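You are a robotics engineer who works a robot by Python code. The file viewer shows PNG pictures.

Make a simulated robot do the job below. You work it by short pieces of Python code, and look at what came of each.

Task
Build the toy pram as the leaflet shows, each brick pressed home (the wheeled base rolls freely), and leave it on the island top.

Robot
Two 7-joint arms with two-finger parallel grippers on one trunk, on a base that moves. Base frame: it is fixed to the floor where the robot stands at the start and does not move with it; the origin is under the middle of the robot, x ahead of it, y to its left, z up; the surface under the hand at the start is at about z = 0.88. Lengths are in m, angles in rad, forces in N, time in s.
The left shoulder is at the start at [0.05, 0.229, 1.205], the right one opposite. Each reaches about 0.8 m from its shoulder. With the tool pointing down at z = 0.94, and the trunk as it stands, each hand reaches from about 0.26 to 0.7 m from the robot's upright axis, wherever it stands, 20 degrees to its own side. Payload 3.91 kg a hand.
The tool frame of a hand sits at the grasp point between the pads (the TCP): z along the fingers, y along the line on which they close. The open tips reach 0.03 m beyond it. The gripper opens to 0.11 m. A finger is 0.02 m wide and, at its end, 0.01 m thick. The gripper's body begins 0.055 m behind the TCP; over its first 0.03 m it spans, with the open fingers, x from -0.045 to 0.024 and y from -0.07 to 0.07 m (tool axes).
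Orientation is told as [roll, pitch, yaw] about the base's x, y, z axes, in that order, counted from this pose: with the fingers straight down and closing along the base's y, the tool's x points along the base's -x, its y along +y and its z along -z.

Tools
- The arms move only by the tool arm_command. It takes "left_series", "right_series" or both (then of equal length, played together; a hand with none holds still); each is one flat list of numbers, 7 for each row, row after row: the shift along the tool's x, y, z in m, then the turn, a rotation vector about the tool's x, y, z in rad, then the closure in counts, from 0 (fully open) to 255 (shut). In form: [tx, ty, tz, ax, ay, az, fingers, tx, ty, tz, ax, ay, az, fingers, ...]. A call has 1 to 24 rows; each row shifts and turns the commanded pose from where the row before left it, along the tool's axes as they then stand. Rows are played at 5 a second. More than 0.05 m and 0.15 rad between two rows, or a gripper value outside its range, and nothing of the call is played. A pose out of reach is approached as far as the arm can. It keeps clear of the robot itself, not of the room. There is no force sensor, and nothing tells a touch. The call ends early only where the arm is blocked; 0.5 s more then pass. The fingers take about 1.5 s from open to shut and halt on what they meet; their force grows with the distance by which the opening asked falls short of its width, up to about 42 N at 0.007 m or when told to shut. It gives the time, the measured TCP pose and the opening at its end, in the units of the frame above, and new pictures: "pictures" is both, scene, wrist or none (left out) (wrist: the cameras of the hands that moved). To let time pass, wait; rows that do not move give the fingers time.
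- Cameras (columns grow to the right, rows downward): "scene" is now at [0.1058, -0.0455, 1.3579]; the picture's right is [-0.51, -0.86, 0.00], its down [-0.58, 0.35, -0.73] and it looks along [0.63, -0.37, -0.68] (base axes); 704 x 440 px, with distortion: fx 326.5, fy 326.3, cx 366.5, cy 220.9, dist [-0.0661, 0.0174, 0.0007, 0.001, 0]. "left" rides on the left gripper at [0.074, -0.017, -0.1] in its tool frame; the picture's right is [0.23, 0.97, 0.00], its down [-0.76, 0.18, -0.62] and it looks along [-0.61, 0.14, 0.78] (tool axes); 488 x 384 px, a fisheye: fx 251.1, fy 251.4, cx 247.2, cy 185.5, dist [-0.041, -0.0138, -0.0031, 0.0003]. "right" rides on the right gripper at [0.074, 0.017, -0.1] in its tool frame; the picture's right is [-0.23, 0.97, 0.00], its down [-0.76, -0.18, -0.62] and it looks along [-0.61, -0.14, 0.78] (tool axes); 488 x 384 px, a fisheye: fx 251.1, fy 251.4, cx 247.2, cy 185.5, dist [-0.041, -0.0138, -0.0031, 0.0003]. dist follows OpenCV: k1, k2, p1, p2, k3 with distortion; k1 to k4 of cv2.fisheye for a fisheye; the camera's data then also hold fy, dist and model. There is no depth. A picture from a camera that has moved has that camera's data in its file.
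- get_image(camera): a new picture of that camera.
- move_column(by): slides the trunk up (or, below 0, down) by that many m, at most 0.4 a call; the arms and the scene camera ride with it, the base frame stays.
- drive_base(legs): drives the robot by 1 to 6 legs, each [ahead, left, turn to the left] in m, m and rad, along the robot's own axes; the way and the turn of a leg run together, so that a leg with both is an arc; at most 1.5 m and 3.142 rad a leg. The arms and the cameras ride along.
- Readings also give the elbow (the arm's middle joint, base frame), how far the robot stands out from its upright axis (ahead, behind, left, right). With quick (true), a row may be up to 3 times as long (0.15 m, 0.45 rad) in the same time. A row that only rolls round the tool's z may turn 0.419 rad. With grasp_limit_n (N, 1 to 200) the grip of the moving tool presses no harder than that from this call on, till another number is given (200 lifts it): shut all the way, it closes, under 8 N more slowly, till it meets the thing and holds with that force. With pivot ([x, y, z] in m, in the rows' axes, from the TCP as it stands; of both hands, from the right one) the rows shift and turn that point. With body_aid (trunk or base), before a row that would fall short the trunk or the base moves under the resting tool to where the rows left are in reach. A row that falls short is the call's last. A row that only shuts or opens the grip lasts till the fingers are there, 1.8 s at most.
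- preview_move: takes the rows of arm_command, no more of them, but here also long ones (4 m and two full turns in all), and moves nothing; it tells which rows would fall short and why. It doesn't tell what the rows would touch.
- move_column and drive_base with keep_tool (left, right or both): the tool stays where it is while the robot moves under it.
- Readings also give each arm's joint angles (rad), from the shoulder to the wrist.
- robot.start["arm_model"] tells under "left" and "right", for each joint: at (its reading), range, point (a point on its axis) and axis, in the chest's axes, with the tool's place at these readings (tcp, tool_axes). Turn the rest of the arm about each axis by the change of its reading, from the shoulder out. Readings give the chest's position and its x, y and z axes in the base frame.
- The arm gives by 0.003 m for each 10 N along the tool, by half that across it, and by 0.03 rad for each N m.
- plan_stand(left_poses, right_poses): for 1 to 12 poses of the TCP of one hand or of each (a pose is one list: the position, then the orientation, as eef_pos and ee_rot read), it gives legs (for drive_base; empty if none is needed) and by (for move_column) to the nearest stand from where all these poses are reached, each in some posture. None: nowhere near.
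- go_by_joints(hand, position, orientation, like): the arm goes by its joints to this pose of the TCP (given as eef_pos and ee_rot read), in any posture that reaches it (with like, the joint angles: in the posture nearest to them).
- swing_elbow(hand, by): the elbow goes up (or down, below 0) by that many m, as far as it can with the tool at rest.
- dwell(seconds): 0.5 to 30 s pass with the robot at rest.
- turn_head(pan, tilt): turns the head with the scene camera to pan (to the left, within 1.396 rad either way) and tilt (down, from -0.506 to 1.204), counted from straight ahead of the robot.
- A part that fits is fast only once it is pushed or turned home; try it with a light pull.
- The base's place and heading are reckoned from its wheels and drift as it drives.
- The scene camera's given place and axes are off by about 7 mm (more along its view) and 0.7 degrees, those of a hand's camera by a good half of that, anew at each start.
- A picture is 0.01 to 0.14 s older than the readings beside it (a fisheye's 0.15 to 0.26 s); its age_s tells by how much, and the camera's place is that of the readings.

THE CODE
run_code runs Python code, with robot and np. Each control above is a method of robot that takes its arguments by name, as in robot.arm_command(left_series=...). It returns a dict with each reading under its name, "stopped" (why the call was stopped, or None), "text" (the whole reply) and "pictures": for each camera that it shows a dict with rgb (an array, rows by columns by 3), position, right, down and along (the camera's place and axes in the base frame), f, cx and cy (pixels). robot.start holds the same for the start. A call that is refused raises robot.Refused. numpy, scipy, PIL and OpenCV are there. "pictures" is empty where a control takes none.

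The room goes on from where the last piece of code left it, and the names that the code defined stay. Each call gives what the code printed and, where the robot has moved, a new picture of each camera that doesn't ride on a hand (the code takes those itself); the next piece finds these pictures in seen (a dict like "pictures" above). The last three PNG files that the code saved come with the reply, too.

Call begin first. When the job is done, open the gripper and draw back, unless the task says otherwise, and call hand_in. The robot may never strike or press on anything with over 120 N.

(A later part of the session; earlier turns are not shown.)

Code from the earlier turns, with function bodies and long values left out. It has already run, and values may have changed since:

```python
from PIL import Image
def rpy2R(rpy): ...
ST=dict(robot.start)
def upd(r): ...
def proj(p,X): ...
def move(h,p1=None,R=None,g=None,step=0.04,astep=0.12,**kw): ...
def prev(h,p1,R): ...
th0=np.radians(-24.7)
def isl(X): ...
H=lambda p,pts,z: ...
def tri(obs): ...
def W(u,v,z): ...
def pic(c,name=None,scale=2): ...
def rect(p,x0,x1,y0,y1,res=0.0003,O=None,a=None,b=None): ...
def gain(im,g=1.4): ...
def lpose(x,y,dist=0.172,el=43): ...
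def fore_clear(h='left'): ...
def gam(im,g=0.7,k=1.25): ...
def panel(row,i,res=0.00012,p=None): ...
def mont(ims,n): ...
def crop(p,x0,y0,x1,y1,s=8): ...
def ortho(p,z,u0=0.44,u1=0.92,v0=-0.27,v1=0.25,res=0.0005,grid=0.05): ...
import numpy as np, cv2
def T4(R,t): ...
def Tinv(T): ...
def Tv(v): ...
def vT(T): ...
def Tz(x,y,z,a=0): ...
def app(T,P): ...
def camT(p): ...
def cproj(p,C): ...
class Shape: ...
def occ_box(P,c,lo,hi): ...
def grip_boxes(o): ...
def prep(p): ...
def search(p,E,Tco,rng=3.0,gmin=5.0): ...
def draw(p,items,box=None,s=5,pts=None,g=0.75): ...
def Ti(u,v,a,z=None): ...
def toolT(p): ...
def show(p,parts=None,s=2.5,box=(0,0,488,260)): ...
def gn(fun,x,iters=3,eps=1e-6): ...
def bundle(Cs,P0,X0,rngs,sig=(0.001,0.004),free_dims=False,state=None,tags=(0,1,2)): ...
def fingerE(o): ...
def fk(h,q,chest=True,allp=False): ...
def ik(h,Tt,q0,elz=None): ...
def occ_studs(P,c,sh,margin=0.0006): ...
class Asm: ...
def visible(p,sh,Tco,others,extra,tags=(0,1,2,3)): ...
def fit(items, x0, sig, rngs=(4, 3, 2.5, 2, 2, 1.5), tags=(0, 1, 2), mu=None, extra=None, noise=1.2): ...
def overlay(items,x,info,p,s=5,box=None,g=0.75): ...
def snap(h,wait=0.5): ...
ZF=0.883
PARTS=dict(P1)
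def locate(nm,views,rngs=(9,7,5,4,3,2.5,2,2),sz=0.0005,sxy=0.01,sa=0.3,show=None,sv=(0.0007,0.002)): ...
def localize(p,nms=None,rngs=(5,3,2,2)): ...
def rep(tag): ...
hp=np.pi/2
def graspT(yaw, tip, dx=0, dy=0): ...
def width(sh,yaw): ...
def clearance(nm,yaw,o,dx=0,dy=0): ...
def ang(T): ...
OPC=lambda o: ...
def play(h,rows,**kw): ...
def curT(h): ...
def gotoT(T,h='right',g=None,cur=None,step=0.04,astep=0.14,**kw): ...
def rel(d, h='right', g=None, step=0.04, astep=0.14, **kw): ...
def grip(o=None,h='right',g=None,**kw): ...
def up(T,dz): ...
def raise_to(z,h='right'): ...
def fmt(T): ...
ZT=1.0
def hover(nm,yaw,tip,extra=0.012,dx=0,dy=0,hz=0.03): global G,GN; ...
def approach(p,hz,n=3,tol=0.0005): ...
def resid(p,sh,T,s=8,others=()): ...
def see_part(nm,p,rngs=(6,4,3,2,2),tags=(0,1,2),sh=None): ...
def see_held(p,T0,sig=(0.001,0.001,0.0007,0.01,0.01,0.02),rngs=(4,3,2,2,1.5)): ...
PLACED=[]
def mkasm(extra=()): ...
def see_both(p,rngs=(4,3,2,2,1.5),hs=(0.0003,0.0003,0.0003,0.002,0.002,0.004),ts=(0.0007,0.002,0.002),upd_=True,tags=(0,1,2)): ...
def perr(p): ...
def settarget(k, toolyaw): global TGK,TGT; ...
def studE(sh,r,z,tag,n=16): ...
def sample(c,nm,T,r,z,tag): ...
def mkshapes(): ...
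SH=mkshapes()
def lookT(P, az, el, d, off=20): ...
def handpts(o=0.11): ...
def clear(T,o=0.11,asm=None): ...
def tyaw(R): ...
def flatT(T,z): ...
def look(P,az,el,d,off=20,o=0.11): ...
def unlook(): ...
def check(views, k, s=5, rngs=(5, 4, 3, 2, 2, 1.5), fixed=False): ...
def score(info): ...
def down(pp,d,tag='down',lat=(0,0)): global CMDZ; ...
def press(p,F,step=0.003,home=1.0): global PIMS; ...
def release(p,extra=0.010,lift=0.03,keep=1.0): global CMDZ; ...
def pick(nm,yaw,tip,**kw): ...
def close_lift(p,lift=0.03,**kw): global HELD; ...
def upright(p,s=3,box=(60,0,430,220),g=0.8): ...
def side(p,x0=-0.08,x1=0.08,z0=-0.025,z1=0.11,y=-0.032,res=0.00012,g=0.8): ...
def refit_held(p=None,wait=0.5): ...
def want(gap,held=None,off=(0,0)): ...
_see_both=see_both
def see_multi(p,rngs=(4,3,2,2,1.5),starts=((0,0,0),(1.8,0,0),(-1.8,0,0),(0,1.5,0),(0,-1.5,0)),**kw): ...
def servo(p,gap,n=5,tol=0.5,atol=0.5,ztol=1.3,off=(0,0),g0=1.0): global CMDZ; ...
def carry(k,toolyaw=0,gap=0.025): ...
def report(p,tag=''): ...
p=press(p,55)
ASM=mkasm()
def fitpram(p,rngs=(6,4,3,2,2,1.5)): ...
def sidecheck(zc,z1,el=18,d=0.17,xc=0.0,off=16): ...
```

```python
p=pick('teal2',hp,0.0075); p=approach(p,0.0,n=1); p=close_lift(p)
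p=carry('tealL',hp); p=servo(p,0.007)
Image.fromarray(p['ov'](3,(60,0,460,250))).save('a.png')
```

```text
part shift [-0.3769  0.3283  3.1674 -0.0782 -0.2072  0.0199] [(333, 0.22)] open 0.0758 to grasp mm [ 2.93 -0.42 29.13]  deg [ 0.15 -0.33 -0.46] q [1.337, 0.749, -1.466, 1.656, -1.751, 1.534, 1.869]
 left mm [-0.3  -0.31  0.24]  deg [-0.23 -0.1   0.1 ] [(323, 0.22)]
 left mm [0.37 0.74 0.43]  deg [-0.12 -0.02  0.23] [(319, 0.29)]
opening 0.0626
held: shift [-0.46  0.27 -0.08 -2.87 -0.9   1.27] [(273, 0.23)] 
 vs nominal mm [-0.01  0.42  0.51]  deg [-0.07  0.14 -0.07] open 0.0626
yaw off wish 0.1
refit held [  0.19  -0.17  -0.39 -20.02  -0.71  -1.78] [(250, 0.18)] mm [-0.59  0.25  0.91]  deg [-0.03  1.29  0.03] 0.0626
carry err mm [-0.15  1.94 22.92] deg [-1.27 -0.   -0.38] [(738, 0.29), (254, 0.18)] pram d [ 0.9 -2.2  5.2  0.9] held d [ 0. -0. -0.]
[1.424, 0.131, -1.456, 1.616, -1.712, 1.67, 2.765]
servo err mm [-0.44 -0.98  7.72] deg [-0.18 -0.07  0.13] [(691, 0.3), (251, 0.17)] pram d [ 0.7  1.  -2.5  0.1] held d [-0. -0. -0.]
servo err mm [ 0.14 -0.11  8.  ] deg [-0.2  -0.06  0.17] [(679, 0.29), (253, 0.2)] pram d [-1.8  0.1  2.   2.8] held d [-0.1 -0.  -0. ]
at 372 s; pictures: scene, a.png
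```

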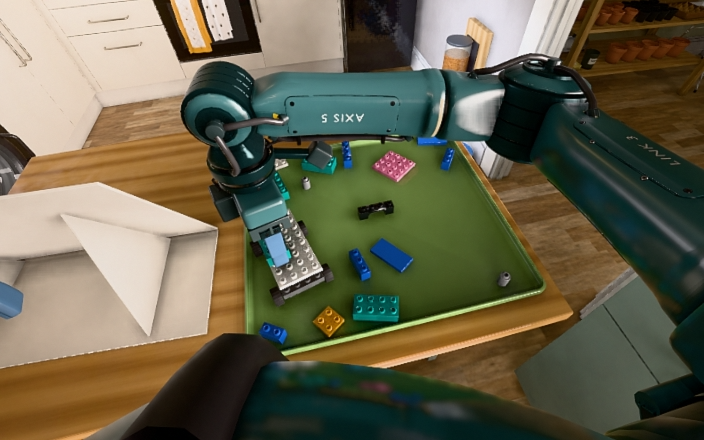

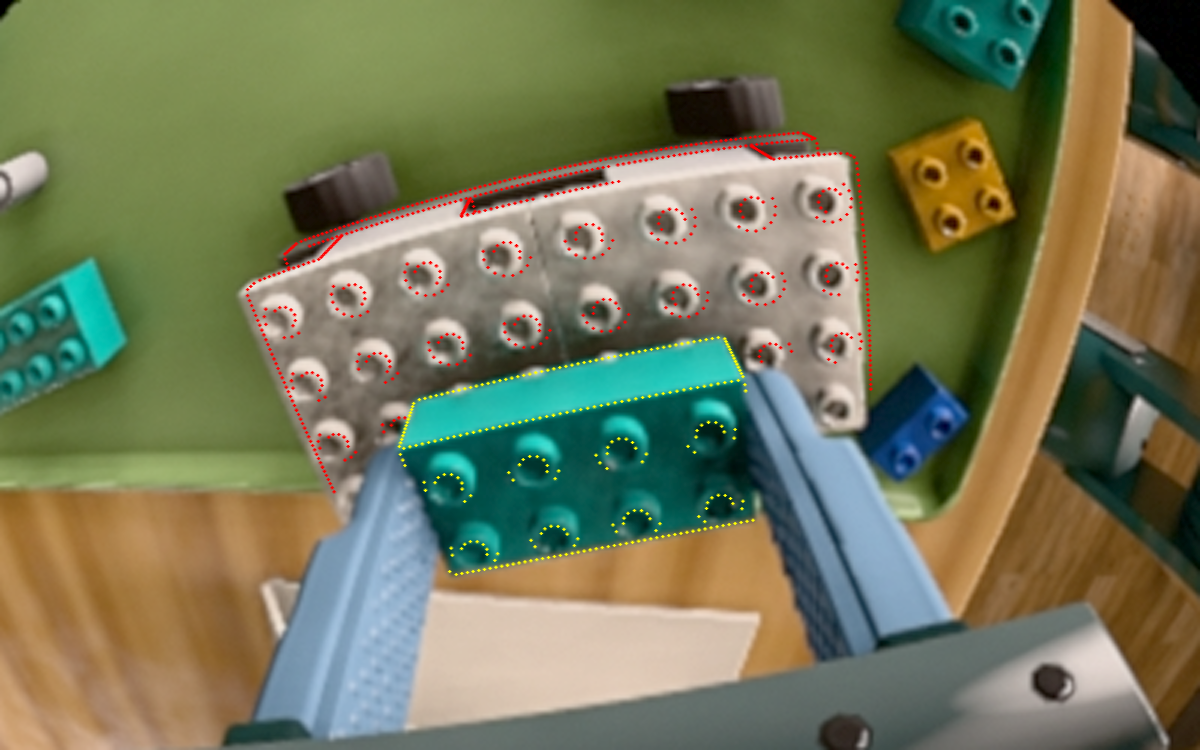

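```python
def see_multi(p,rngs=(4,3,2,2,1.5),starts=((0,0,0),(1.8,0,0),(-1.8,0,0),(0,1.5,0),(0,-1.5,0)),**kw):
    B=PARTS['base'][1].copy(); best=None
    for s in starts:
        PARTS['base'][1]=B@Tz(s[0]/1000,s[1]/1000,0); q=dict(p); _see_both(q,rngs,**kw); sc=score(q['info'])
        if best is None or sc>best[0]*1.01: best=(sc,q,PARTS['base'][1].copy())
    p.update(best[1]); PARTS['base'][1]=best[2]; p['x']=p['x'].copy()
    p['x'][:3]=vT(Tinv(B)@best[2])[[0,1,5]]
def refit_held(p=None,wait=0.5):
    p=p or snap('right',wait)
    T,x,info=see_held(p,HELD.setdefault('T0',HELD['T']),sig=(0.002,0.001,0.002,0.003,0.003,0.006),rngs=(5,4,3,2,2,2,1.5,1.5)); HELD['T']=T
    print('refit held',(x*1000).round(2),info['q'],fmt(T@HELD['G']),ST['right_opening']); return p
HELD['T0']=Tv([0,0.0004,0.0005,0,0,0])@Tinv(G); refit_held(p); see_multi(p,ts=(0.0015,0.002,0.002)); report(p)
p=servo(p,0.007)
Image.fromarray(p['ov'](3,(60,0,460,250))).save('a.png')
```

```text
refit held [-0.01  0.08 -0.62 -1.72 -0.02 -1.07] [(260, 0.35)] mm [-0.15  0.41  1.12]  deg [0.   0.1  0.06] 0.0626
 err mm [0.08 0.28 7.77] deg [ 0.96 -0.09  0.14] [(680, 0.28), (260, 0.36)] pram d [ 0.  -0.  -0.   2.8] held d [ 0.  0. -0.]
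servo err mm [0.02 0.12 6.63] deg [0.57 0.19 0.16] [(677, 0.29), (261, 0.32)] pram d [ 0.  -0.9 -1.9  1.2] held d [ 0. -0.  0.]
servo err mm [-0.82  0.76  6.57] deg [-0.13  0.01 -0.37] [(658, 0.28), (263, 0.41)] pram d [ 0.5 -0.9  1.6  0.7] held d [ 0. -0.  0.]
servo err mm [0.23 0.12 7.1 ] deg [-0.15  0.06  0.17] [(650, 0.32), (260, 0.32)] pram d [0.9 2.1 0.  1.7] held d [ 0. -0.  0.]
at 375 s; pictures: scene, a.png
```

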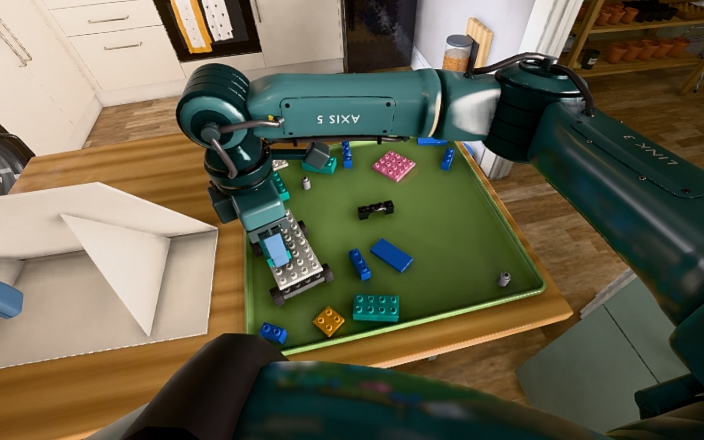

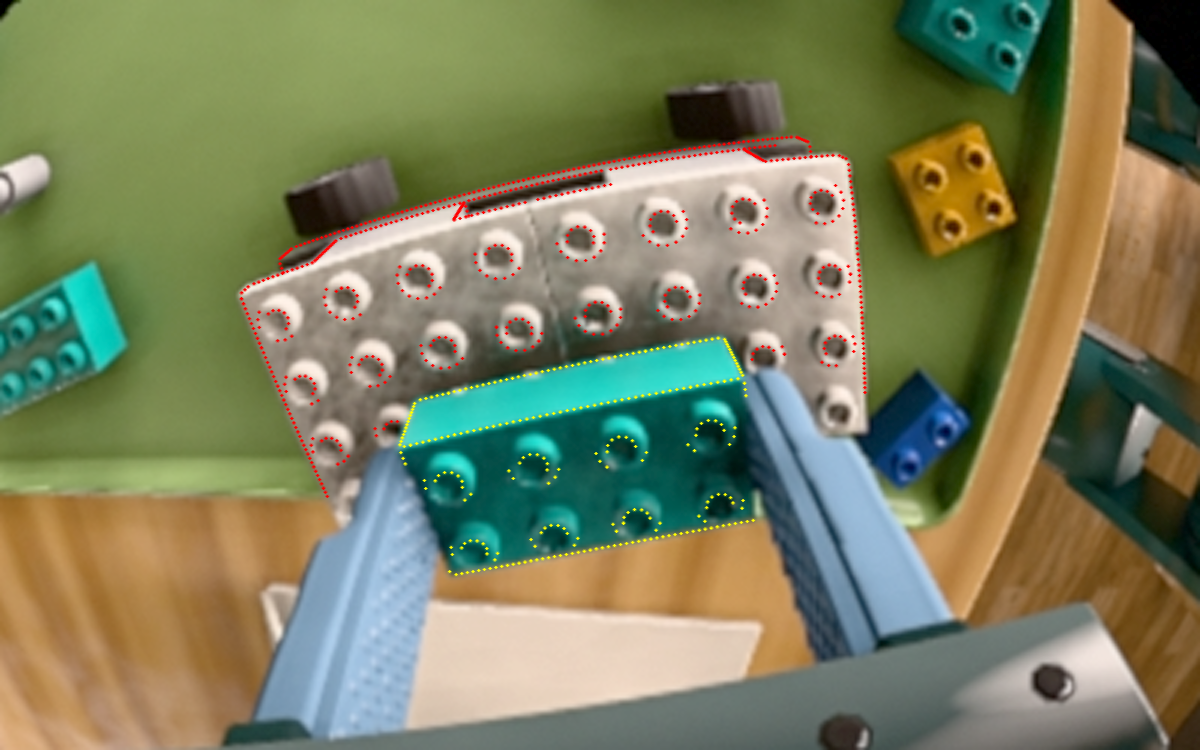

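```python
def down(pp,d,tag='down',lat=(0,0)):
    global CMDZ
    r=rel([lat[0],lat[1],d],step=0.002); CMDZ-=d*1000; p=snap('right'); B=PARTS['base'][1].copy(); best=None; rd=p['tool'].copy()
    cands=[rd]+[pp['toolf']@Tz(0,0,z) for z in ([0,min(d,0.003)] if d>0 else [0])]
    for T in cands:
        PARTS['base'][1]=B.copy(); q=dict(p); q['tool']=T
        see_both(q,(3,2,2,1.5),hs=(0.0007,0.0003,0.001,0.003,0.003,0.005),ts=(0.002,0.004,0.004)); s=score(q['info'])
        if best is None or s>best[0]*1.02: best=(s,q,PARTS['base'][1].copy())
    _,p,PARTS['base'][1]=best; e=perr(p); p['rd']=rd
    print('%s cmd %.1f F~%.0f z %.1f'%(tag,CMDZ,max(0,e[2]-CMDZ)/0.3,rd[2,3]*1000),'err',e[:3].round(2),e[3:].round(2),p['info']['q'],'held',(p['held'][:3,3]*1000).round(1))
    p['bad']=r.get('bad'); return p
p=press(p,55)
Image.fromarray(p['ov'](3,(60,0,460,250))).save('a.png')
```

```text
down cmd 2.5 F~1 z 982.9 err [-0.    0.41  2.91] [-0.4   0.03  0.14] [(647, 0.23), (258, 0.3)] held [-0.   0.4 38.6]
down cmd -0.5 F~9 z 982.9 err [0.06 0.46 2.34] [-0.56  0.03  0.09] [(643, 0.23), (259, 0.29)] held [-0.   0.4 38.6]
down cmd -3.5 F~18 z 981.2 err [0.11 0.5  2.03] [-0.68 -0.01  0.08] [(638, 0.23), (261, 0.3)] held [-0.   0.4 38.6]
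down cmd -6.5 F~28 z 981.0 err [0.14 0.52 1.85] [-0.76 -0.08  0.09] [(643, 0.23), (261, 0.32)] held [-0.1  0.4 38.6]
down cmd -9.5 F~32 z 978.5 err [0.23 0.27 0.13] [-0.29 -0.52  0.02] [(664, 0.31), (259, 0.3)] held [-0.1  0.4 38.6]
down cmd -12.5 F~40 z 979.1 err [ 0.04  0.52 -0.64] [-0.31 -0.26  0.  ] [(665, 0.23), (212, 0.36)] held [-0.2  0.4 38.6]
down cmd -15.5 F~48 z 978.5 err [-0.03  0.65 -1.06] [-0.44 -0.2   0.02] [(658, 0.22), (211, 0.35)] held [-0.2  0.4 38.6]
down cmd -16.5 F~52 z 978.4 err [ 0.03  0.55 -0.98] [-0.18  0.03  0.04] [(658, 0.24), (211, 0.36)] held [-0.2  0.4 38.7]
at 383 s; pictures: scene, a.png
```

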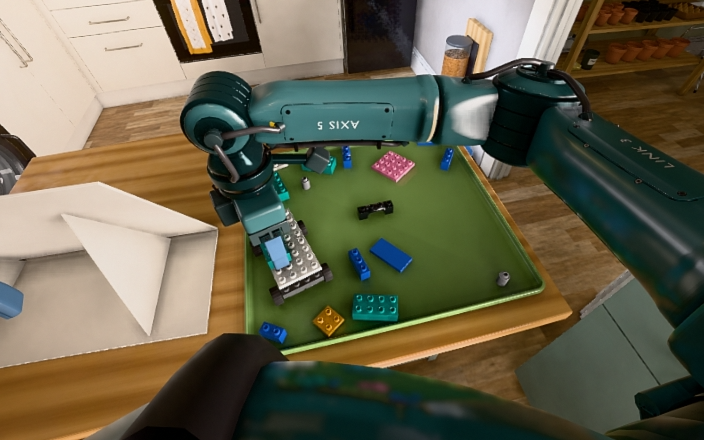

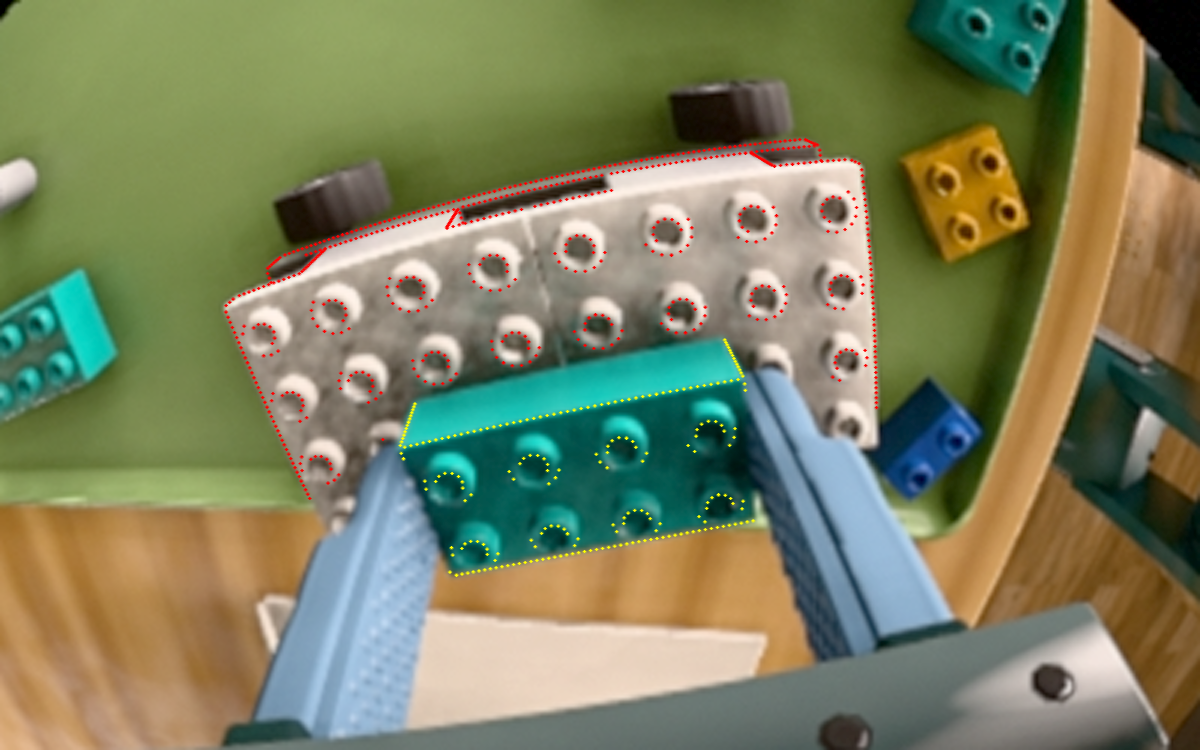

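```python
release(p); PLACED.append('tealL'); ASM=mkasm()
def reach(T):
    y=tyaw(T[:3,:3]); q0=np.array([1.4,0.5,-1.5,1.5,-1.7,1.55,-2.0-y]); q,e=ik('right',T,q0); return q.round(2),round(e,4)
for nm in ('teal3','teal4','white22','barch','slope','b13b','b12','teal1','round1'):
    for yaw in (0,hp,np.pi,-hp):
        T=PARTS[nm][1]@graspT(yaw,0.005); print(nm,'%.0f'%np.degrees(tyaw(T[:3,:3])),*reach(T))
```

```text
teal3 15 [ 1.38 -0.33 -1.52  0.27 -1.72  1.43 -2.8 ] 0.0002
teal3 -255 [ 1.38 -0.33 -1.53  0.27 -1.72  1.43  1.92] 0.0002
teal3 -165 [ 1.38 -0.33 -1.52  0.27 -1.72  1.43  0.34] 0.0002
teal3 -75 [ 1.38 -0.33 -1.52  0.26 -1.72  1.43 -1.23] 0.0002
teal4 63 [ 1.62  0.08 -2.11  1.01 -1.57  0.98 -2.99] 0.4323
teal4 -207 [ 1.4  -0.23 -1.49  0.13 -1.71  1.39  0.84] 0.0356
teal4 -117 [ 1.4  -0.23 -1.5   0.13 -1.71  1.39 -0.73] 0.0361
teal4 -27 [ 1.4  -0.23 -1.49  0.13 -1.71  1.39 -2.3 ] 0.0358
white22 17 [ 1.39 -0.34 -1.59  0.13 -1.66  1.13 -2.96] 0.3141
white22 -253 [ 1.39 -0.34 -1.56  0.13 -1.68  1.14  1.76] 0.3138
white22 -163 [ 1.39 -0.34 -1.56  0.13 -1.68  1.14  0.18] 0.3143
white22 -73 [ 1.39 -0.34 -1.56  0.13 -1.69  1.14 -1.39] 0.3145
barch -6 [ 1.4  -0.13 -1.49  0.13 -1.7   1.39 -2.76] 0.0286
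barch -276 [ 1.4  -0.13 -1.49  0.13 -1.7   1.39  1.95] 0.0283
barch -186 [ 1.4  -0.13 -1.49  0.13 -1.7   1.39  0.38] 0.0287
barch -96 [ 1.4  -0.13 -1.49  0.13 -1.7   1.39 -1.19] 0.029
slope -101 [ 1.4   0.18 -1.41  0.13 -1.73  1.37 -1.42] 0.0544
slope -11 [ 1.4   0.18 -1.44  0.13 -1.7   1.37 -2.99] 0.0539
slope 79 [ 1.81  0.49 -2.56  1.32 -1.98  0.51 -2.99] 0.712
slope -191 [ 1.4   0.18 -1.4   0.13 -1.73  1.37  0.15] 0.0541
b13b -34 [ 1.35  0.66 -1.5   1.05 -1.69  1.43 -2.14] 0.0
b13b 56 [ 1.91  0.55 -2.56  1.47 -1.58  0.74 -2.99] 0.4254
b13b -214 [ 1.35  0.66 -1.5   1.05 -1.69  1.43  1.  ] 0.0
b13b -124 [ 1.35  0.66 -1.5   1.05 -1.69  1.43 -0.57] 0.0
b12 60 [ 1.25  0.07 -1.62  1.85 -1.9   1.59 -2.4 ] 0.0
b12 -210 [ 1.25  0.07 -1.62  1.85 -1.9   1.59  2.31] 0.0
b12 -120 [ 1.25  0.07 -1.62  1.85 -1.9   1.59  0.74] 0.0
b12 -30 [ 1.25  0.07 -1.62  1.85 -1.9   1.59 -0.83] 0.0
teal1 74 [ 1.24  0.58 -1.61  2.21 -1.93  1.56 -2.8 ] 0.0
teal1 -196 [ 1.24  0.58 -1.61  2.21 -1.93  1.56  1.92] 0.0
teal1 -106 [ 1.24  0.58 -1.61  2.21 -1.93  1.56  0.35] 0.0
teal1 -16 [ 1.24  0.58 -1.61  2.21 -1.93  1.56 -1.22] 0.0
round1 -0 [ 1.37 -0.01 -1.54  0.75 -1.73  1.45 -2.37] 0.0
round1 -270 [ 1.37 -0.01 -1.54  0.75 -1.73  1.45  2.35] 0.0
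round1 -180 [ 1.37 -0.01 -1.54  0.75 -1.73  1.45  0.77] 0.0
round1 -90 [ 1.37 -0.01 -1.54  0.75 -1.73  1.45 -0.8 ] 0.0
at 387 s; pictures: scene
```

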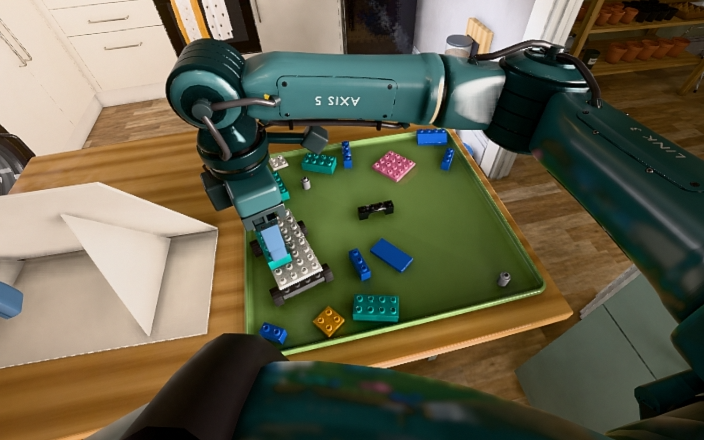

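```python
raise_to(1.05); gotoT(T4(rpy2R([0,0,th0-1.6]),W(0.56,-0.12,1.05)))
r=upd(robot.drive_base(legs=[[0.02,0.075,0],[0,0,0.19]])); print(r['text']); print(isl([*ST['robot x, y, heading'][:2],0]))
upd(robot.turn_head(pan=-0.5,tilt=0.9))
gotoT(T4(rpy2R([0,0,th0]),W(0.66,-0.03,1.05))); p=snap('right')
Tc=Tinv(p['T']); Image.fromarray(draw(p,[(SH[s].E[SH[s].E[:,12]==0],Tc@T,(255,0,0)) for k,(s,T) in PARTS.items()],(0,0,488,260),3)).save('a.png')
```

```text
time: 395.2
left_eef_pos: [0.5963, 0.2892, 1.1443]
left_ee_rot: [-0.002, -0.002, 0.063]
left_opening: 0.11
left_joint angles: [2.285, 1.36, -1.742, 2.44, 2.073, -1.789, 1.415]
left_elbow: [0.5171, 0.5679, 1.2586]
right_eef_pos: [0.573, -0.2337, 1.0507]
right_ee_rot: [0.0, 0.004, -1.835]
right_opening: 0.0723
right_joint angles: [1.414, 1.112, -1.269, 2.231, -1.524, 1.737, -0.421]
right_elbow: [0.3703, -0.4496, 1.1897]
trunk travel left (down, up): [-0.427, 0.076]
robot x, y, heading: [0.2849, 0.0815, -0.228]
stands out: [0.409, 0.295, 0.589, 0.563]
chest position: [0.2834, 0.081, 1.2077]
chest axes: [[0.9742, -0.2256, 0.0], [0.2256, 0.9742, 0.0003], [-0.0001, -0.0002, 1.0]]
head pan, tilt: [-0.25, 0.901]
[[0.2248 0.1931 0.    ]]
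at 399 s; pictures: scene, a.png
```

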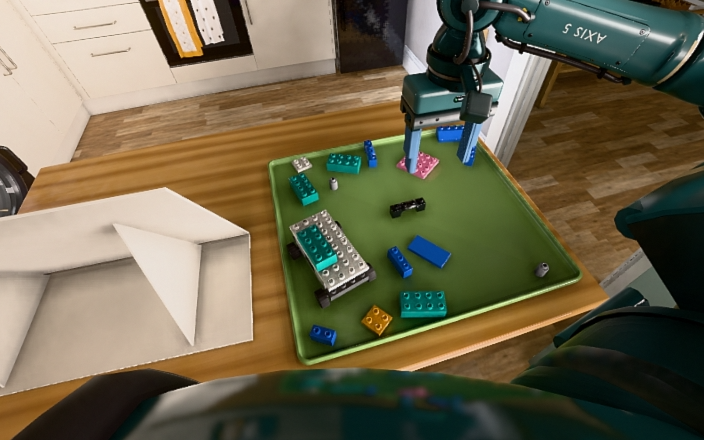

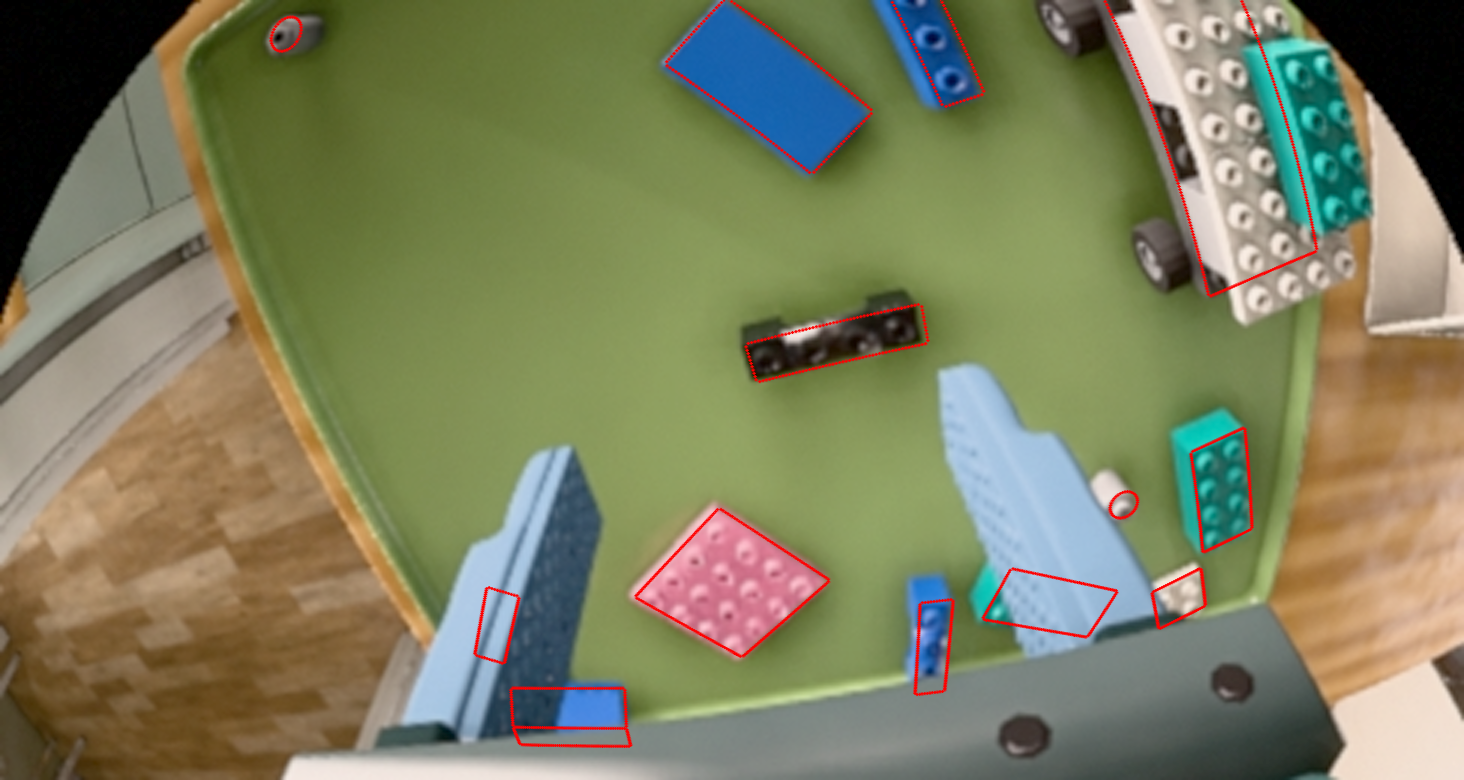

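```python
Tl,info=localize(p,['tile','b13a','black','pink','teal3','barch'],(6,4,3,2,2)); dT=p['tool']@Tinv(Tl); print(info['q'])
c0=W(0.68,0,ZF); sh_=app(dT,c0)-c0; a_=np.arctan2(dT[1,0],dT[0,0]); print(sh_*1000,a_)
dT=Tz(c0[0]+sh_[0],c0[1]+sh_[1],0,a_)@Tz(-c0[0],-c0[1],0)
for k in PARTS: PARTS[k][1]=dT@PARTS[k][1]
ZT=1.02
p=pick('teal3',hp,0.0075); Image.fromarray(p['ov'](3,(0,0,488,260))).save('a.png')
```

```text
[(134, 0.34), (135, 0.27), (213, 0.49), (370, 0.22), (323, 0.19), (69, 0.24)]
[-0.9087 -1.677   0.9359] -0.00042719966983185563
part shift [-0.5097  0.0643 -7.2029 -0.4616 -0.0471 -0.67  ] [(317, 0.3)] open 0.0762 to grasp mm [-0.07  0.52 30.08]  deg [-0.22 -0.19  0.36] q [1.269, 0.442, -1.3, 1.288, -1.876, 1.623, 2.307]
 left mm [-0.04  0.19 -0.98]  deg [ 0.17  0.12 -0.06] [(307, 0.29)]
 left mm [-0.12  0.45  0.34]  deg [ 0.22  0.13 -0.05] [(318, 0.32)]
at 411 s; pictures: scene, a.png
```

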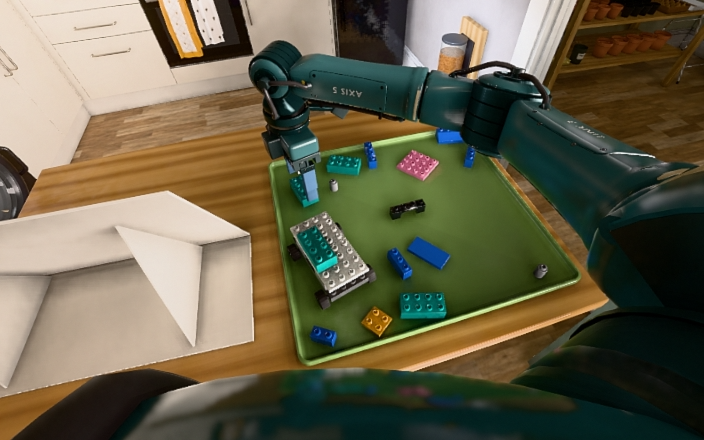

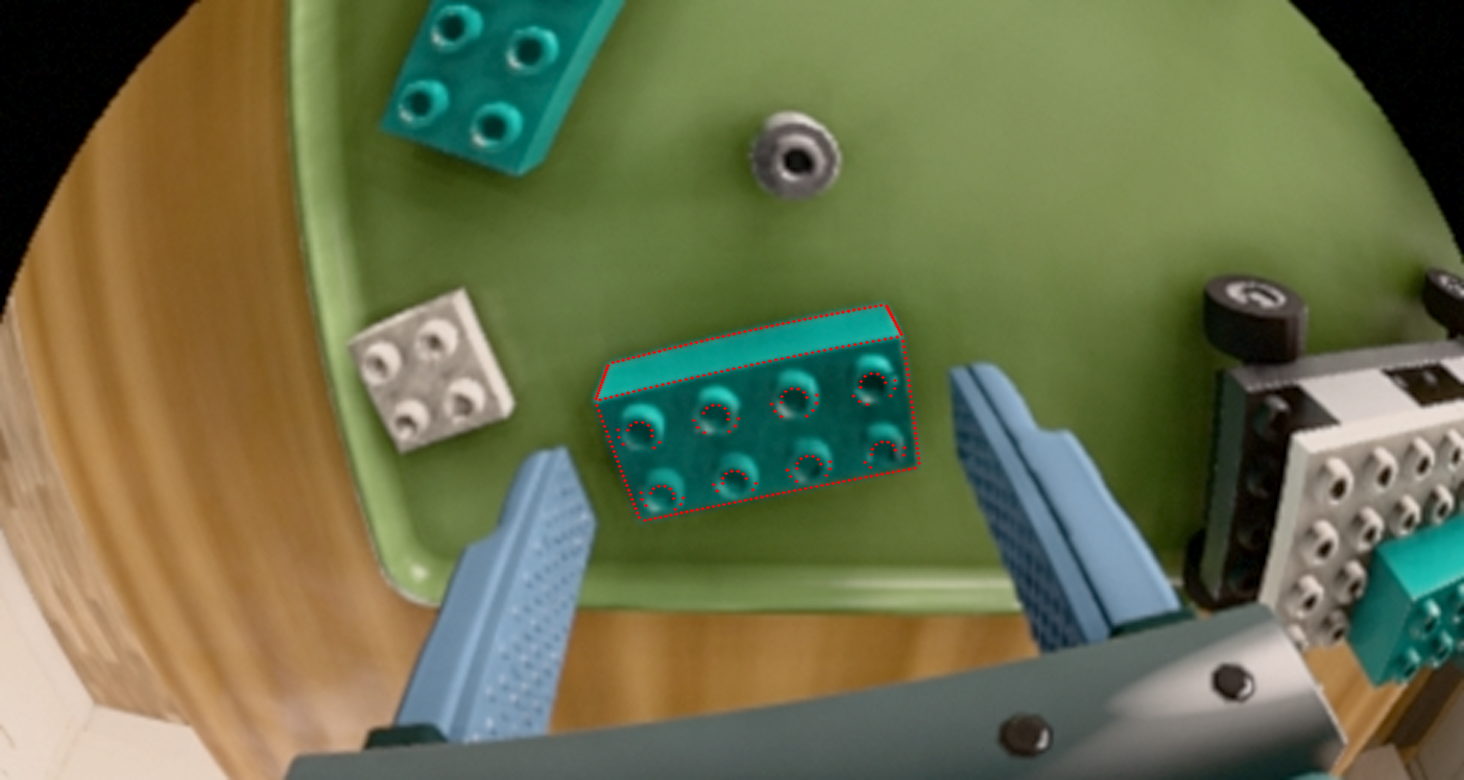

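```python
p=approach(p,0.0,n=1); p=close_lift(p)
for y in (hp,-hp):
    settarget('tealR',y); print(reach(want(0)),clear(want(0),0.075))
```

```text
left mm [ 0.06 -1.04  0.43]  deg [-0.4  -0.24 -0.13] [(301, 0.32)]
opening 0.0625
held: shift [-0.38 -0.01 -0.05 -2.99 -0.06 -1.34] [(259, 0.25)] 
 vs nominal mm [-0.04  0.12  0.48]  deg [-0.4  -0.07  0.08] open 0.0625
yaw off wish 0.1
(array([ 1.37,  0.75, -1.5 ,  2.09, -1.74,  1.58,  2.82]), np.float64(0.0)) (4, 40, 81)
yaw off wish 0.1
(array([ 1.37,  0.75, -1.5 ,  2.08, -1.72,  1.58, -0.33]), np.float64(0.0)) (4, 40, 32)
at 415 s; pictures: scene
```

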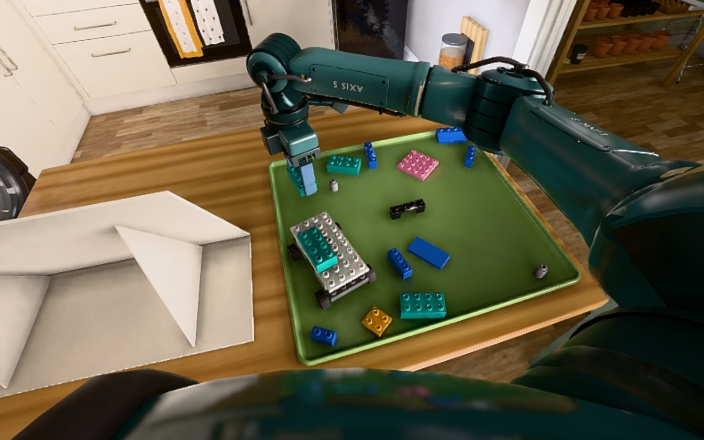

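```python
p=carry('tealR',hp,gap=0.034); p=servo(p,0.026,off=(0,-1.3),tol=0.6,n=4); p=servo(p,0.014,off=(0,-1.0),tol=0.6,n=3,g0=0.6); p=servo(p,0.006,off=(0,-0.4),n=4,g0=0.6)
Image.fromarray(p['ov'](3,(60,0,460,250))).save('a.png')
```

```text
yaw off wish 0.1
refit held [-0.04  0.11 -0.09 -1.28 -0.2   0.76] [(248, 0.27)] mm [-0.2   0.17  0.57]  deg [-0.38  0.    0.03] 0.0625
carry err mm [ 1.86 -1.33 32.68] deg [-0.19 -0.3   0.27] [(725, 0.32), (254, 0.27)] pram d [-1.3  0.6  0.5  1.1] held d [-0. -0. -0.]
[1.229, 0.712, -1.218, 2.1, -1.747, 1.803, 2.798]
servo err mm [-0.02 -0.96 25.8 ] deg [ 0.12  0.13 -0.25] [(737, 0.32), (248, 0.28)] pram d [ 1.3  0.5 -3.   1. ] held d [ 0. -0.  0.]
servo err mm [ 0.47 -0.05 14.66] deg [ 0.17  0.14 -0.17] [(720, 0.33), (245, 0.25)] pram d [0.5 0.2 0.8 1. ] held d [-0.   0.   0.1]
servo err mm [-0.25 -0.89 14.72] deg [0.16 0.08 0.25] [(731, 0.35), (256, 0.29)] pram d [-1.4  0.7  1.1  1. ] held d [-0.1  0.   0.1]
servo err mm [ 0.41 -0.02  5.83] deg [-0.18 -0.22 -0.17] [(754, 0.34), (250, 0.24)] pram d [ 0.1 -1.1 -1.5  0.6] held d [-0.  -0.1  0.1]
at 423 s; pictures: scene, a.png
```

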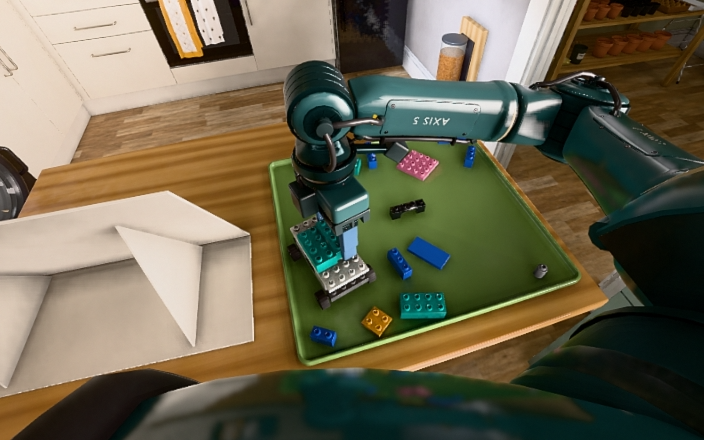

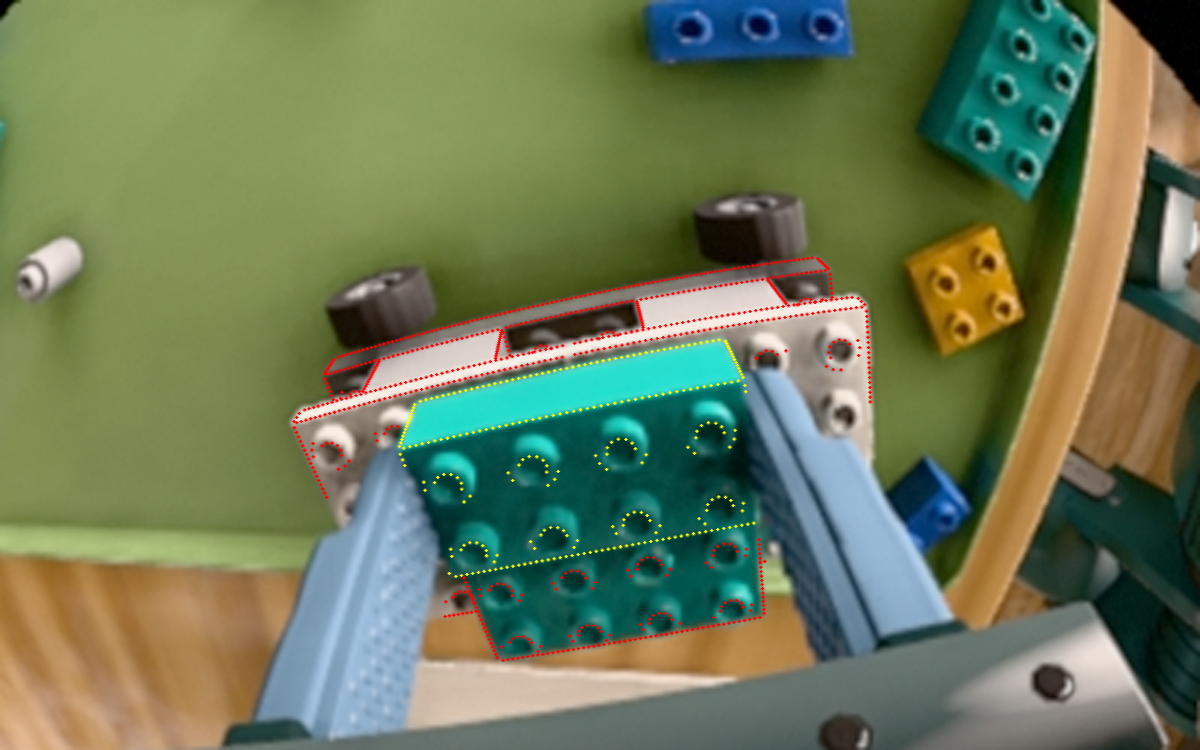

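```python
p=press(p,55)
Image.fromarray(p['ov'](3,(60,0,460,250))).save('a.png')
```

```text
down cmd 2.5 F~3 z 982.2 err [-0.04 -0.08  3.51] [-0.25 -0.25  0.07] [(751, 0.33), (253, 0.16)] held [-0.2  0.5 38. ]
down cmd -0.5 F~12 z 980.0 err [-0.   -0.02  3.1 ] [-0.21 -0.43  0.08] [(748, 0.31), (251, 0.17)] held [-0.3  0.5 38. ]
down cmd -3.5 F~22 z 981.3 err [-0.01 -0.06  3.05] [-0.21 -0.44  0.13] [(746, 0.31), (252, 0.2)] held [-0.3  0.5 38. ]
down cmd -6.5 F~31 z 981.6 err [ 0.03 -0.01  2.72] [-0.22 -0.5   0.23] [(741, 0.32), (254, 0.23)] held [-0.3  0.5 38. ]
down cmd -9.5 F~34 z 979.2 err [ 0.01 -0.04  0.8 ] [-0.38 -0.51  0.09] [(685, 0.31), (243, 0.31)] held [-0.2  0.5 37.9]
down cmd -12.5 F~44 z 978.9 err [-0.04 -0.05  0.68] [-0.33 -0.64  0.02] [(693, 0.32), (244, 0.3)] held [-0.2  0.5 37.9]
down cmd -15.5 F~54 z 978.6 err [-0.07  0.03  0.59] [-0.41 -0.58  0.04] [(697, 0.32), (244, 0.26)] held [-0.2  0.5 37.8]
down cmd -16.5 F~56 z 978.5 err [-0.05  0.12  0.44] [-0.5  -0.54  0.04] [(707, 0.36), (247, 0.26)] held [-0.3  0.5 37.9]
at 432 s; pictures: scene, a.png
```

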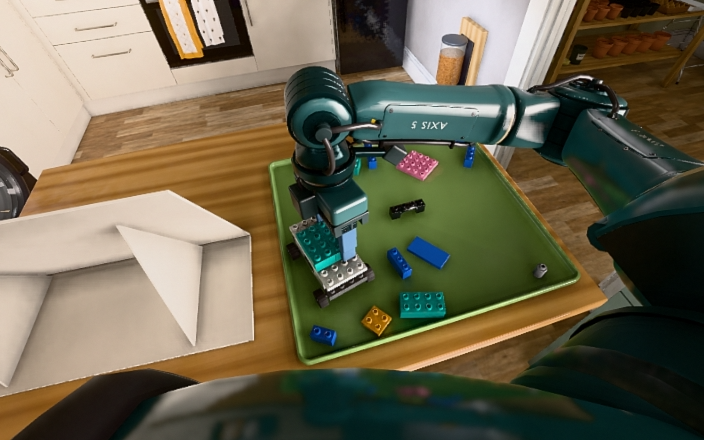

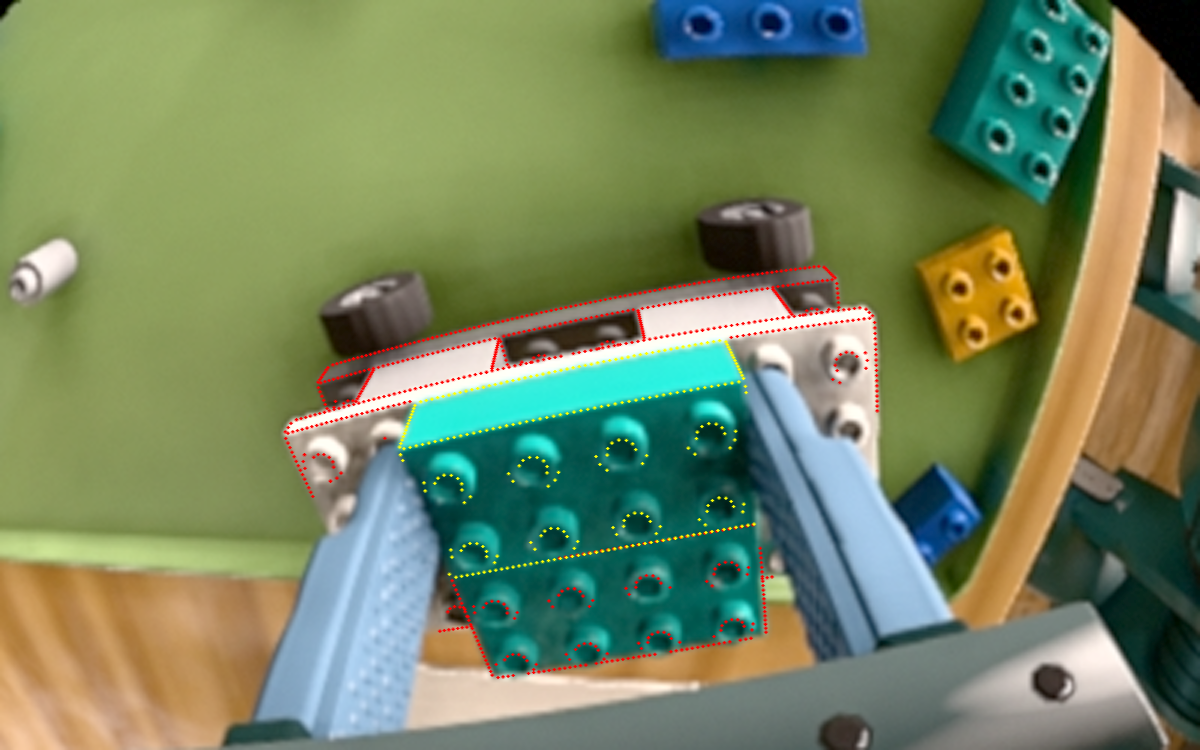

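```python
release(p); PLACED.append('tealR'); ASM=mkasm()
for nm in ('teal4','teal1'):
  for dy in (-0.004,0,0.004): print(nm,dy,[clearance(nm,hp,0.0638+0.009,dx,dy) for dx in (-0.0015,0,0.0015)])
  for y in (hp,-hp): T=PARTS[nm][1]@graspT(y,0.005); print(y,np.degrees(tyaw(T[:3,:3])),reach(T))
```

```text
teal4 -0.004 [(np.float64(0.2), 'barch'), (np.float64(1.6), 'barch'), (np.float64(3.0), 'barch')]
teal4 0 [(np.float64(1.6), 'barch'), (np.float64(3.0), 'barch'), (np.float64(4.4), 'barch')]
teal4 0.004 [(np.float64(3.0), 'barch'), (np.float64(4.4), 'barch'), (np.float64(5.8), 'barch')]
1.5707963267948966 -206.61733359715885 (array([ 1.35,  0.57, -1.51,  1.12, -1.72,  1.43,  1.22]), np.float64(0.0))
-1.5707963267948966 -26.617333597158797 (array([ 1.35,  0.57, -1.51,  1.12, -1.72,  1.43, -1.92]), np.float64(0.0))
teal1 -0.004 [(np.float64(7.9), 'rim'), (np.float64(7.9), 'yellow'), (np.float64(7.0), 'yellow')]
teal1 0 [(np.float64(4.1), 'rim'), (np.float64(4.5), 'rim'), (np.float64(3.8), 'yellow')]
teal1 0.004 [(np.float64(0.2), 'rim'), (np.float64(0.6), 'rim'), (np.float64(0.6), 'yellow')]
1.5707963267948966 -195.79649180759827 (array([ 1.24,  1.12, -1.72,  2.5 , -2.  ,  1.43,  1.9 ]), np.float64(0.0277))
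-1.5707963267948966 -15.796491807598228 (array([ 1.24,  1.12, -1.72,  2.5 , -2.  ,  1.43, -1.24]), np.float64(0.0275))
at 437 s; pictures: scene
```

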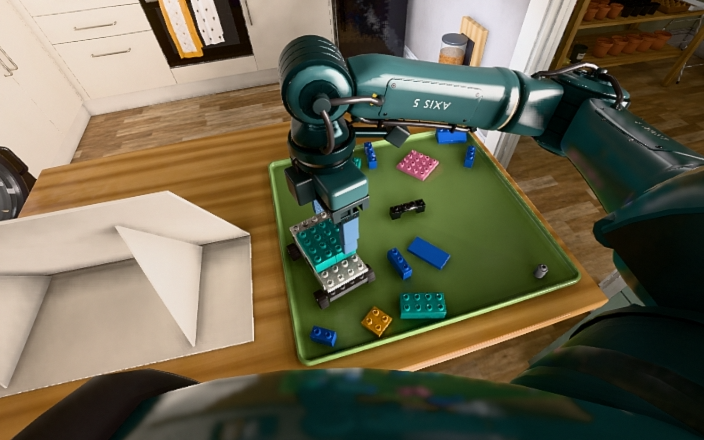

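```python
p=hover('teal4',hp,0.005,extra=0.009,dx=0.001,dy=0.003); p2=dict(p); p2['tool']=p['toolf']; x,info=see_part('barch',p2); print(x*1000,info['q'],clearance('teal4',hp,0.0728,0.001,0.003))
p=approach(p,0.022,n=3,tol=0.0008); Image.fromarray(p['ov'](3,(0,0,488,260))).save('a.png')
```

```text
part shift [-0.6367  0.103  14.2846 -0.4567 -0.0791 -0.039 ] [(335, 0.21)] open 0.0721 to grasp mm [-0.03  0.86 32.29]  deg [ 0.02 -0.32 -0.95] q [1.304, 0.576, -1.319, 1.171, -1.822, 1.576, 1.239]
[ 0.0677 -0.9274 12.5561 -0.0341  0.2007 -0.1992] [(225, 0.51)] (np.float64(5.6), 'barch')
 left mm [ 0.16  0.64 -1.33]  deg [0.05 0.15 0.24] [(325, 0.25)]
 left mm [-0.45 -0.08  0.83]  deg [ 0.03  0.15 -0.32] [(317, 0.22)]
 left mm [ 0.1   0.49 -1.42]  deg [0.04 0.19 0.25] [(323, 0.26)]
at 444 s; pictures: scene, a.png
```

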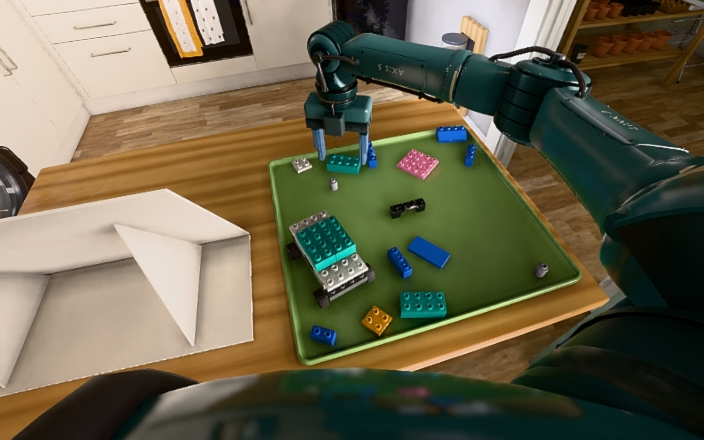

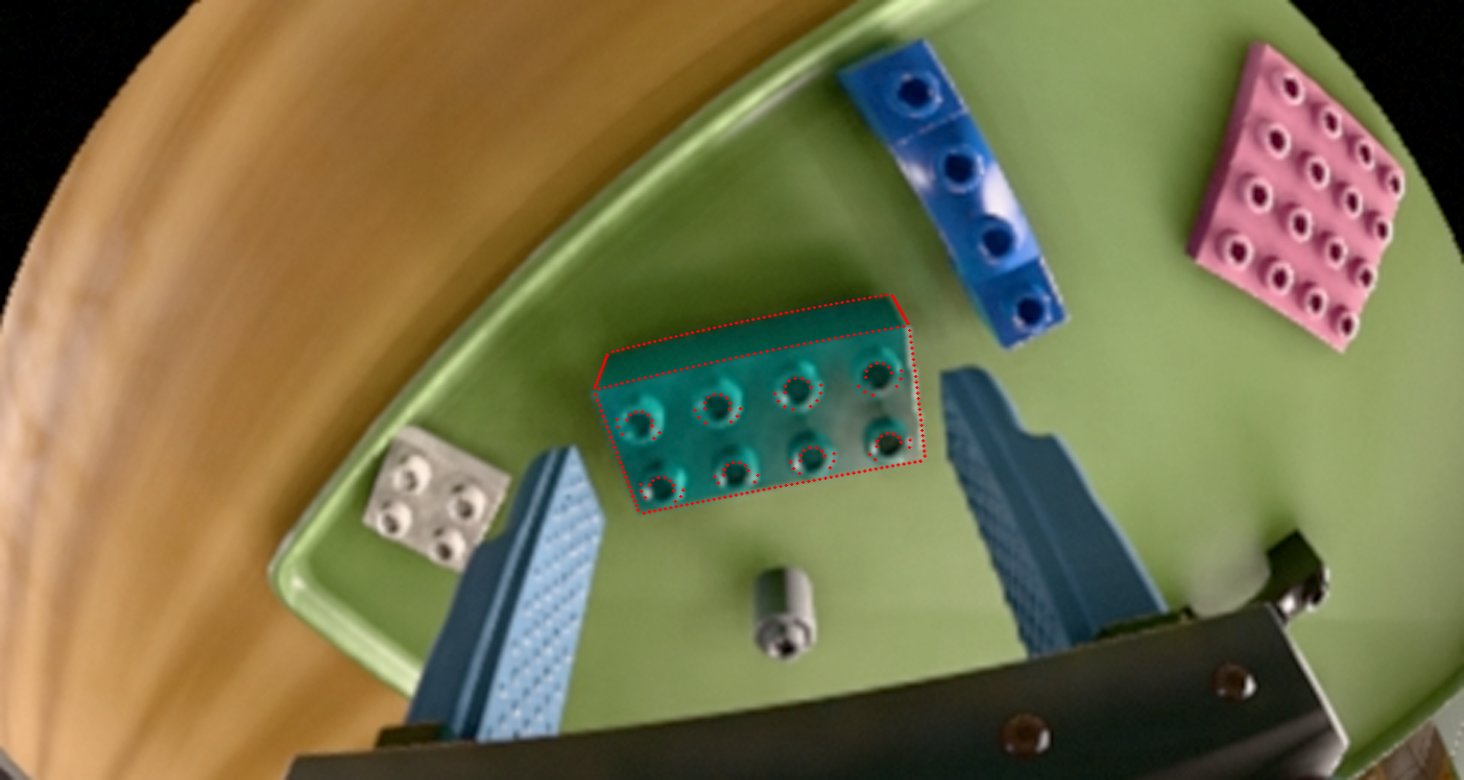

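```python
p=approach(p,0.0,n=1); p=close_lift(p)
p=carry('tealA',np.pi,gap=0.034); p=servo(p,0.026,off=(1.3,0),tol=0.6,n=4); p=servo(p,0.014,off=(1.0,0),tol=0.6,n=3,g0=0.6); p=servo(p,0.006,off=(0.4,0),n=4,g0=0.6)
Image.fromarray(p['ov'](3,(60,0,460,250))).save('a.png')
```

```text
left mm [ 0.13 -0.4  -0.78]  deg [-0.   -0.26  0.35] [(308, 0.25)]
opening 0.0628
held: shift [ 0.54  0.25 -0.52  0.39  0.34  1.03] [(261, 0.26)] 
 vs nominal mm [-0.12 -0.55 -0.27]  deg [-0.02 -0.28 -0.06] open 0.0628
yaw off wish 0.1
refit held [ 0.31 -0.13  0.35  0.56 -0.28  0.73] [(269, 0.27)] mm [ 0.04 -0.85 -0.62]  deg [-0.01 -0.31 -0.1 ] 0.0628
carry err mm [-1.77  0.84 32.79] deg [ 0.07 -0.04 -0.31] [(511, 0.43), (274, 0.27)] pram d [ 0.7 -0.1  2.5  1.9] held d [0. 0. 0.]
[1.34, 0.618, -1.335, 1.908, -1.721, 1.721, 1.18]
servo err mm [ 1.43 -0.04 24.49] deg [-0.19  0.25  0.09] [(401, 0.26), (269, 0.29)] pram d [0.3 0.2 2.3 2.4] held d [-0. -0.  0.]
servo err mm [ 0.48  0.57 24.24] deg [0.13 0.02 0.15] [(404, 0.29), (269, 0.31)] pram d [-0.   0.9 -0.1  2.1] held d [-0. -0.  0.]
servo err mm [ 0.52  0.52 25.43] deg [ 0.15 -0.15  0.13] [(416, 0.28), (270, 0.32)] pram d [ 0.9 -0.8 -0.9  2.7] held d [-0. -0.  0.]
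servo err mm [ 1.52  0.04 25.92] deg [-0.12  0.2  -0.2 ] [(410, 0.28), (269, 0.3)] pram d [-0.1 -0.4  1.   2.4] held d [-0. -0.  0.]
servo err mm [ 1.64  0.29 13.64] deg [-0.05  0.18 -0.26] [(391, 0.34), (271, 0.33)] pram d [-1.7  0.8  0.1  2.2] held d [-0.1 -0.   0. ]
servo err mm [ 1.06 -0.63 13.74] deg [-0.09  0.13 -0.27] [(389, 0.3), (270, 0.34)] pram d [ 1.5  0.3 -1.5  2.6] held d [-0.1 -0.   0. ]
servo err mm [ 0.29 -0.04 13.79] deg [-0.07  0.18  0.3 ] [(387, 0.33), (270, 0.36)] pram d [-0.5 -0.4  0.2  3.2] held d [-0.  -0.1  0. ]
servo err mm [1.56 0.52 6.  ] deg [ 0.29 -0.19  0.21] [(365, 0.31), (272, 0.36)] pram d [-0.2 -0.9  3.2  1.8] held d [-0.1 -0.1  0.1]
servo err mm [1.46 0.72 5.88] deg [-0.18  0.12 -0.17] [(361, 0.31), (272, 0.37)] pram d [ 0.8  1.4 -3.3  2.6] held d [-0.1 -0.   0. ]
servo err mm [ 1.08 -0.18  6.06] deg [-0.05  0.19 -0.2 ] [(364, 0.39), (272, 0.24)] pram d [ 0.1 -0.8  1.5  1.7] held d [-0.1  0.   0. ]
servo err mm [ 1.08 -0.17  7.26] deg [ 0.02 -0.31  0.04] [(370, 0.3), (273, 0.26)] pram d [-0.6  0.6  0.6  1.2] held d [-0.1 -0.1  0. ]
at 463 s; pictures: scene, a.png
```

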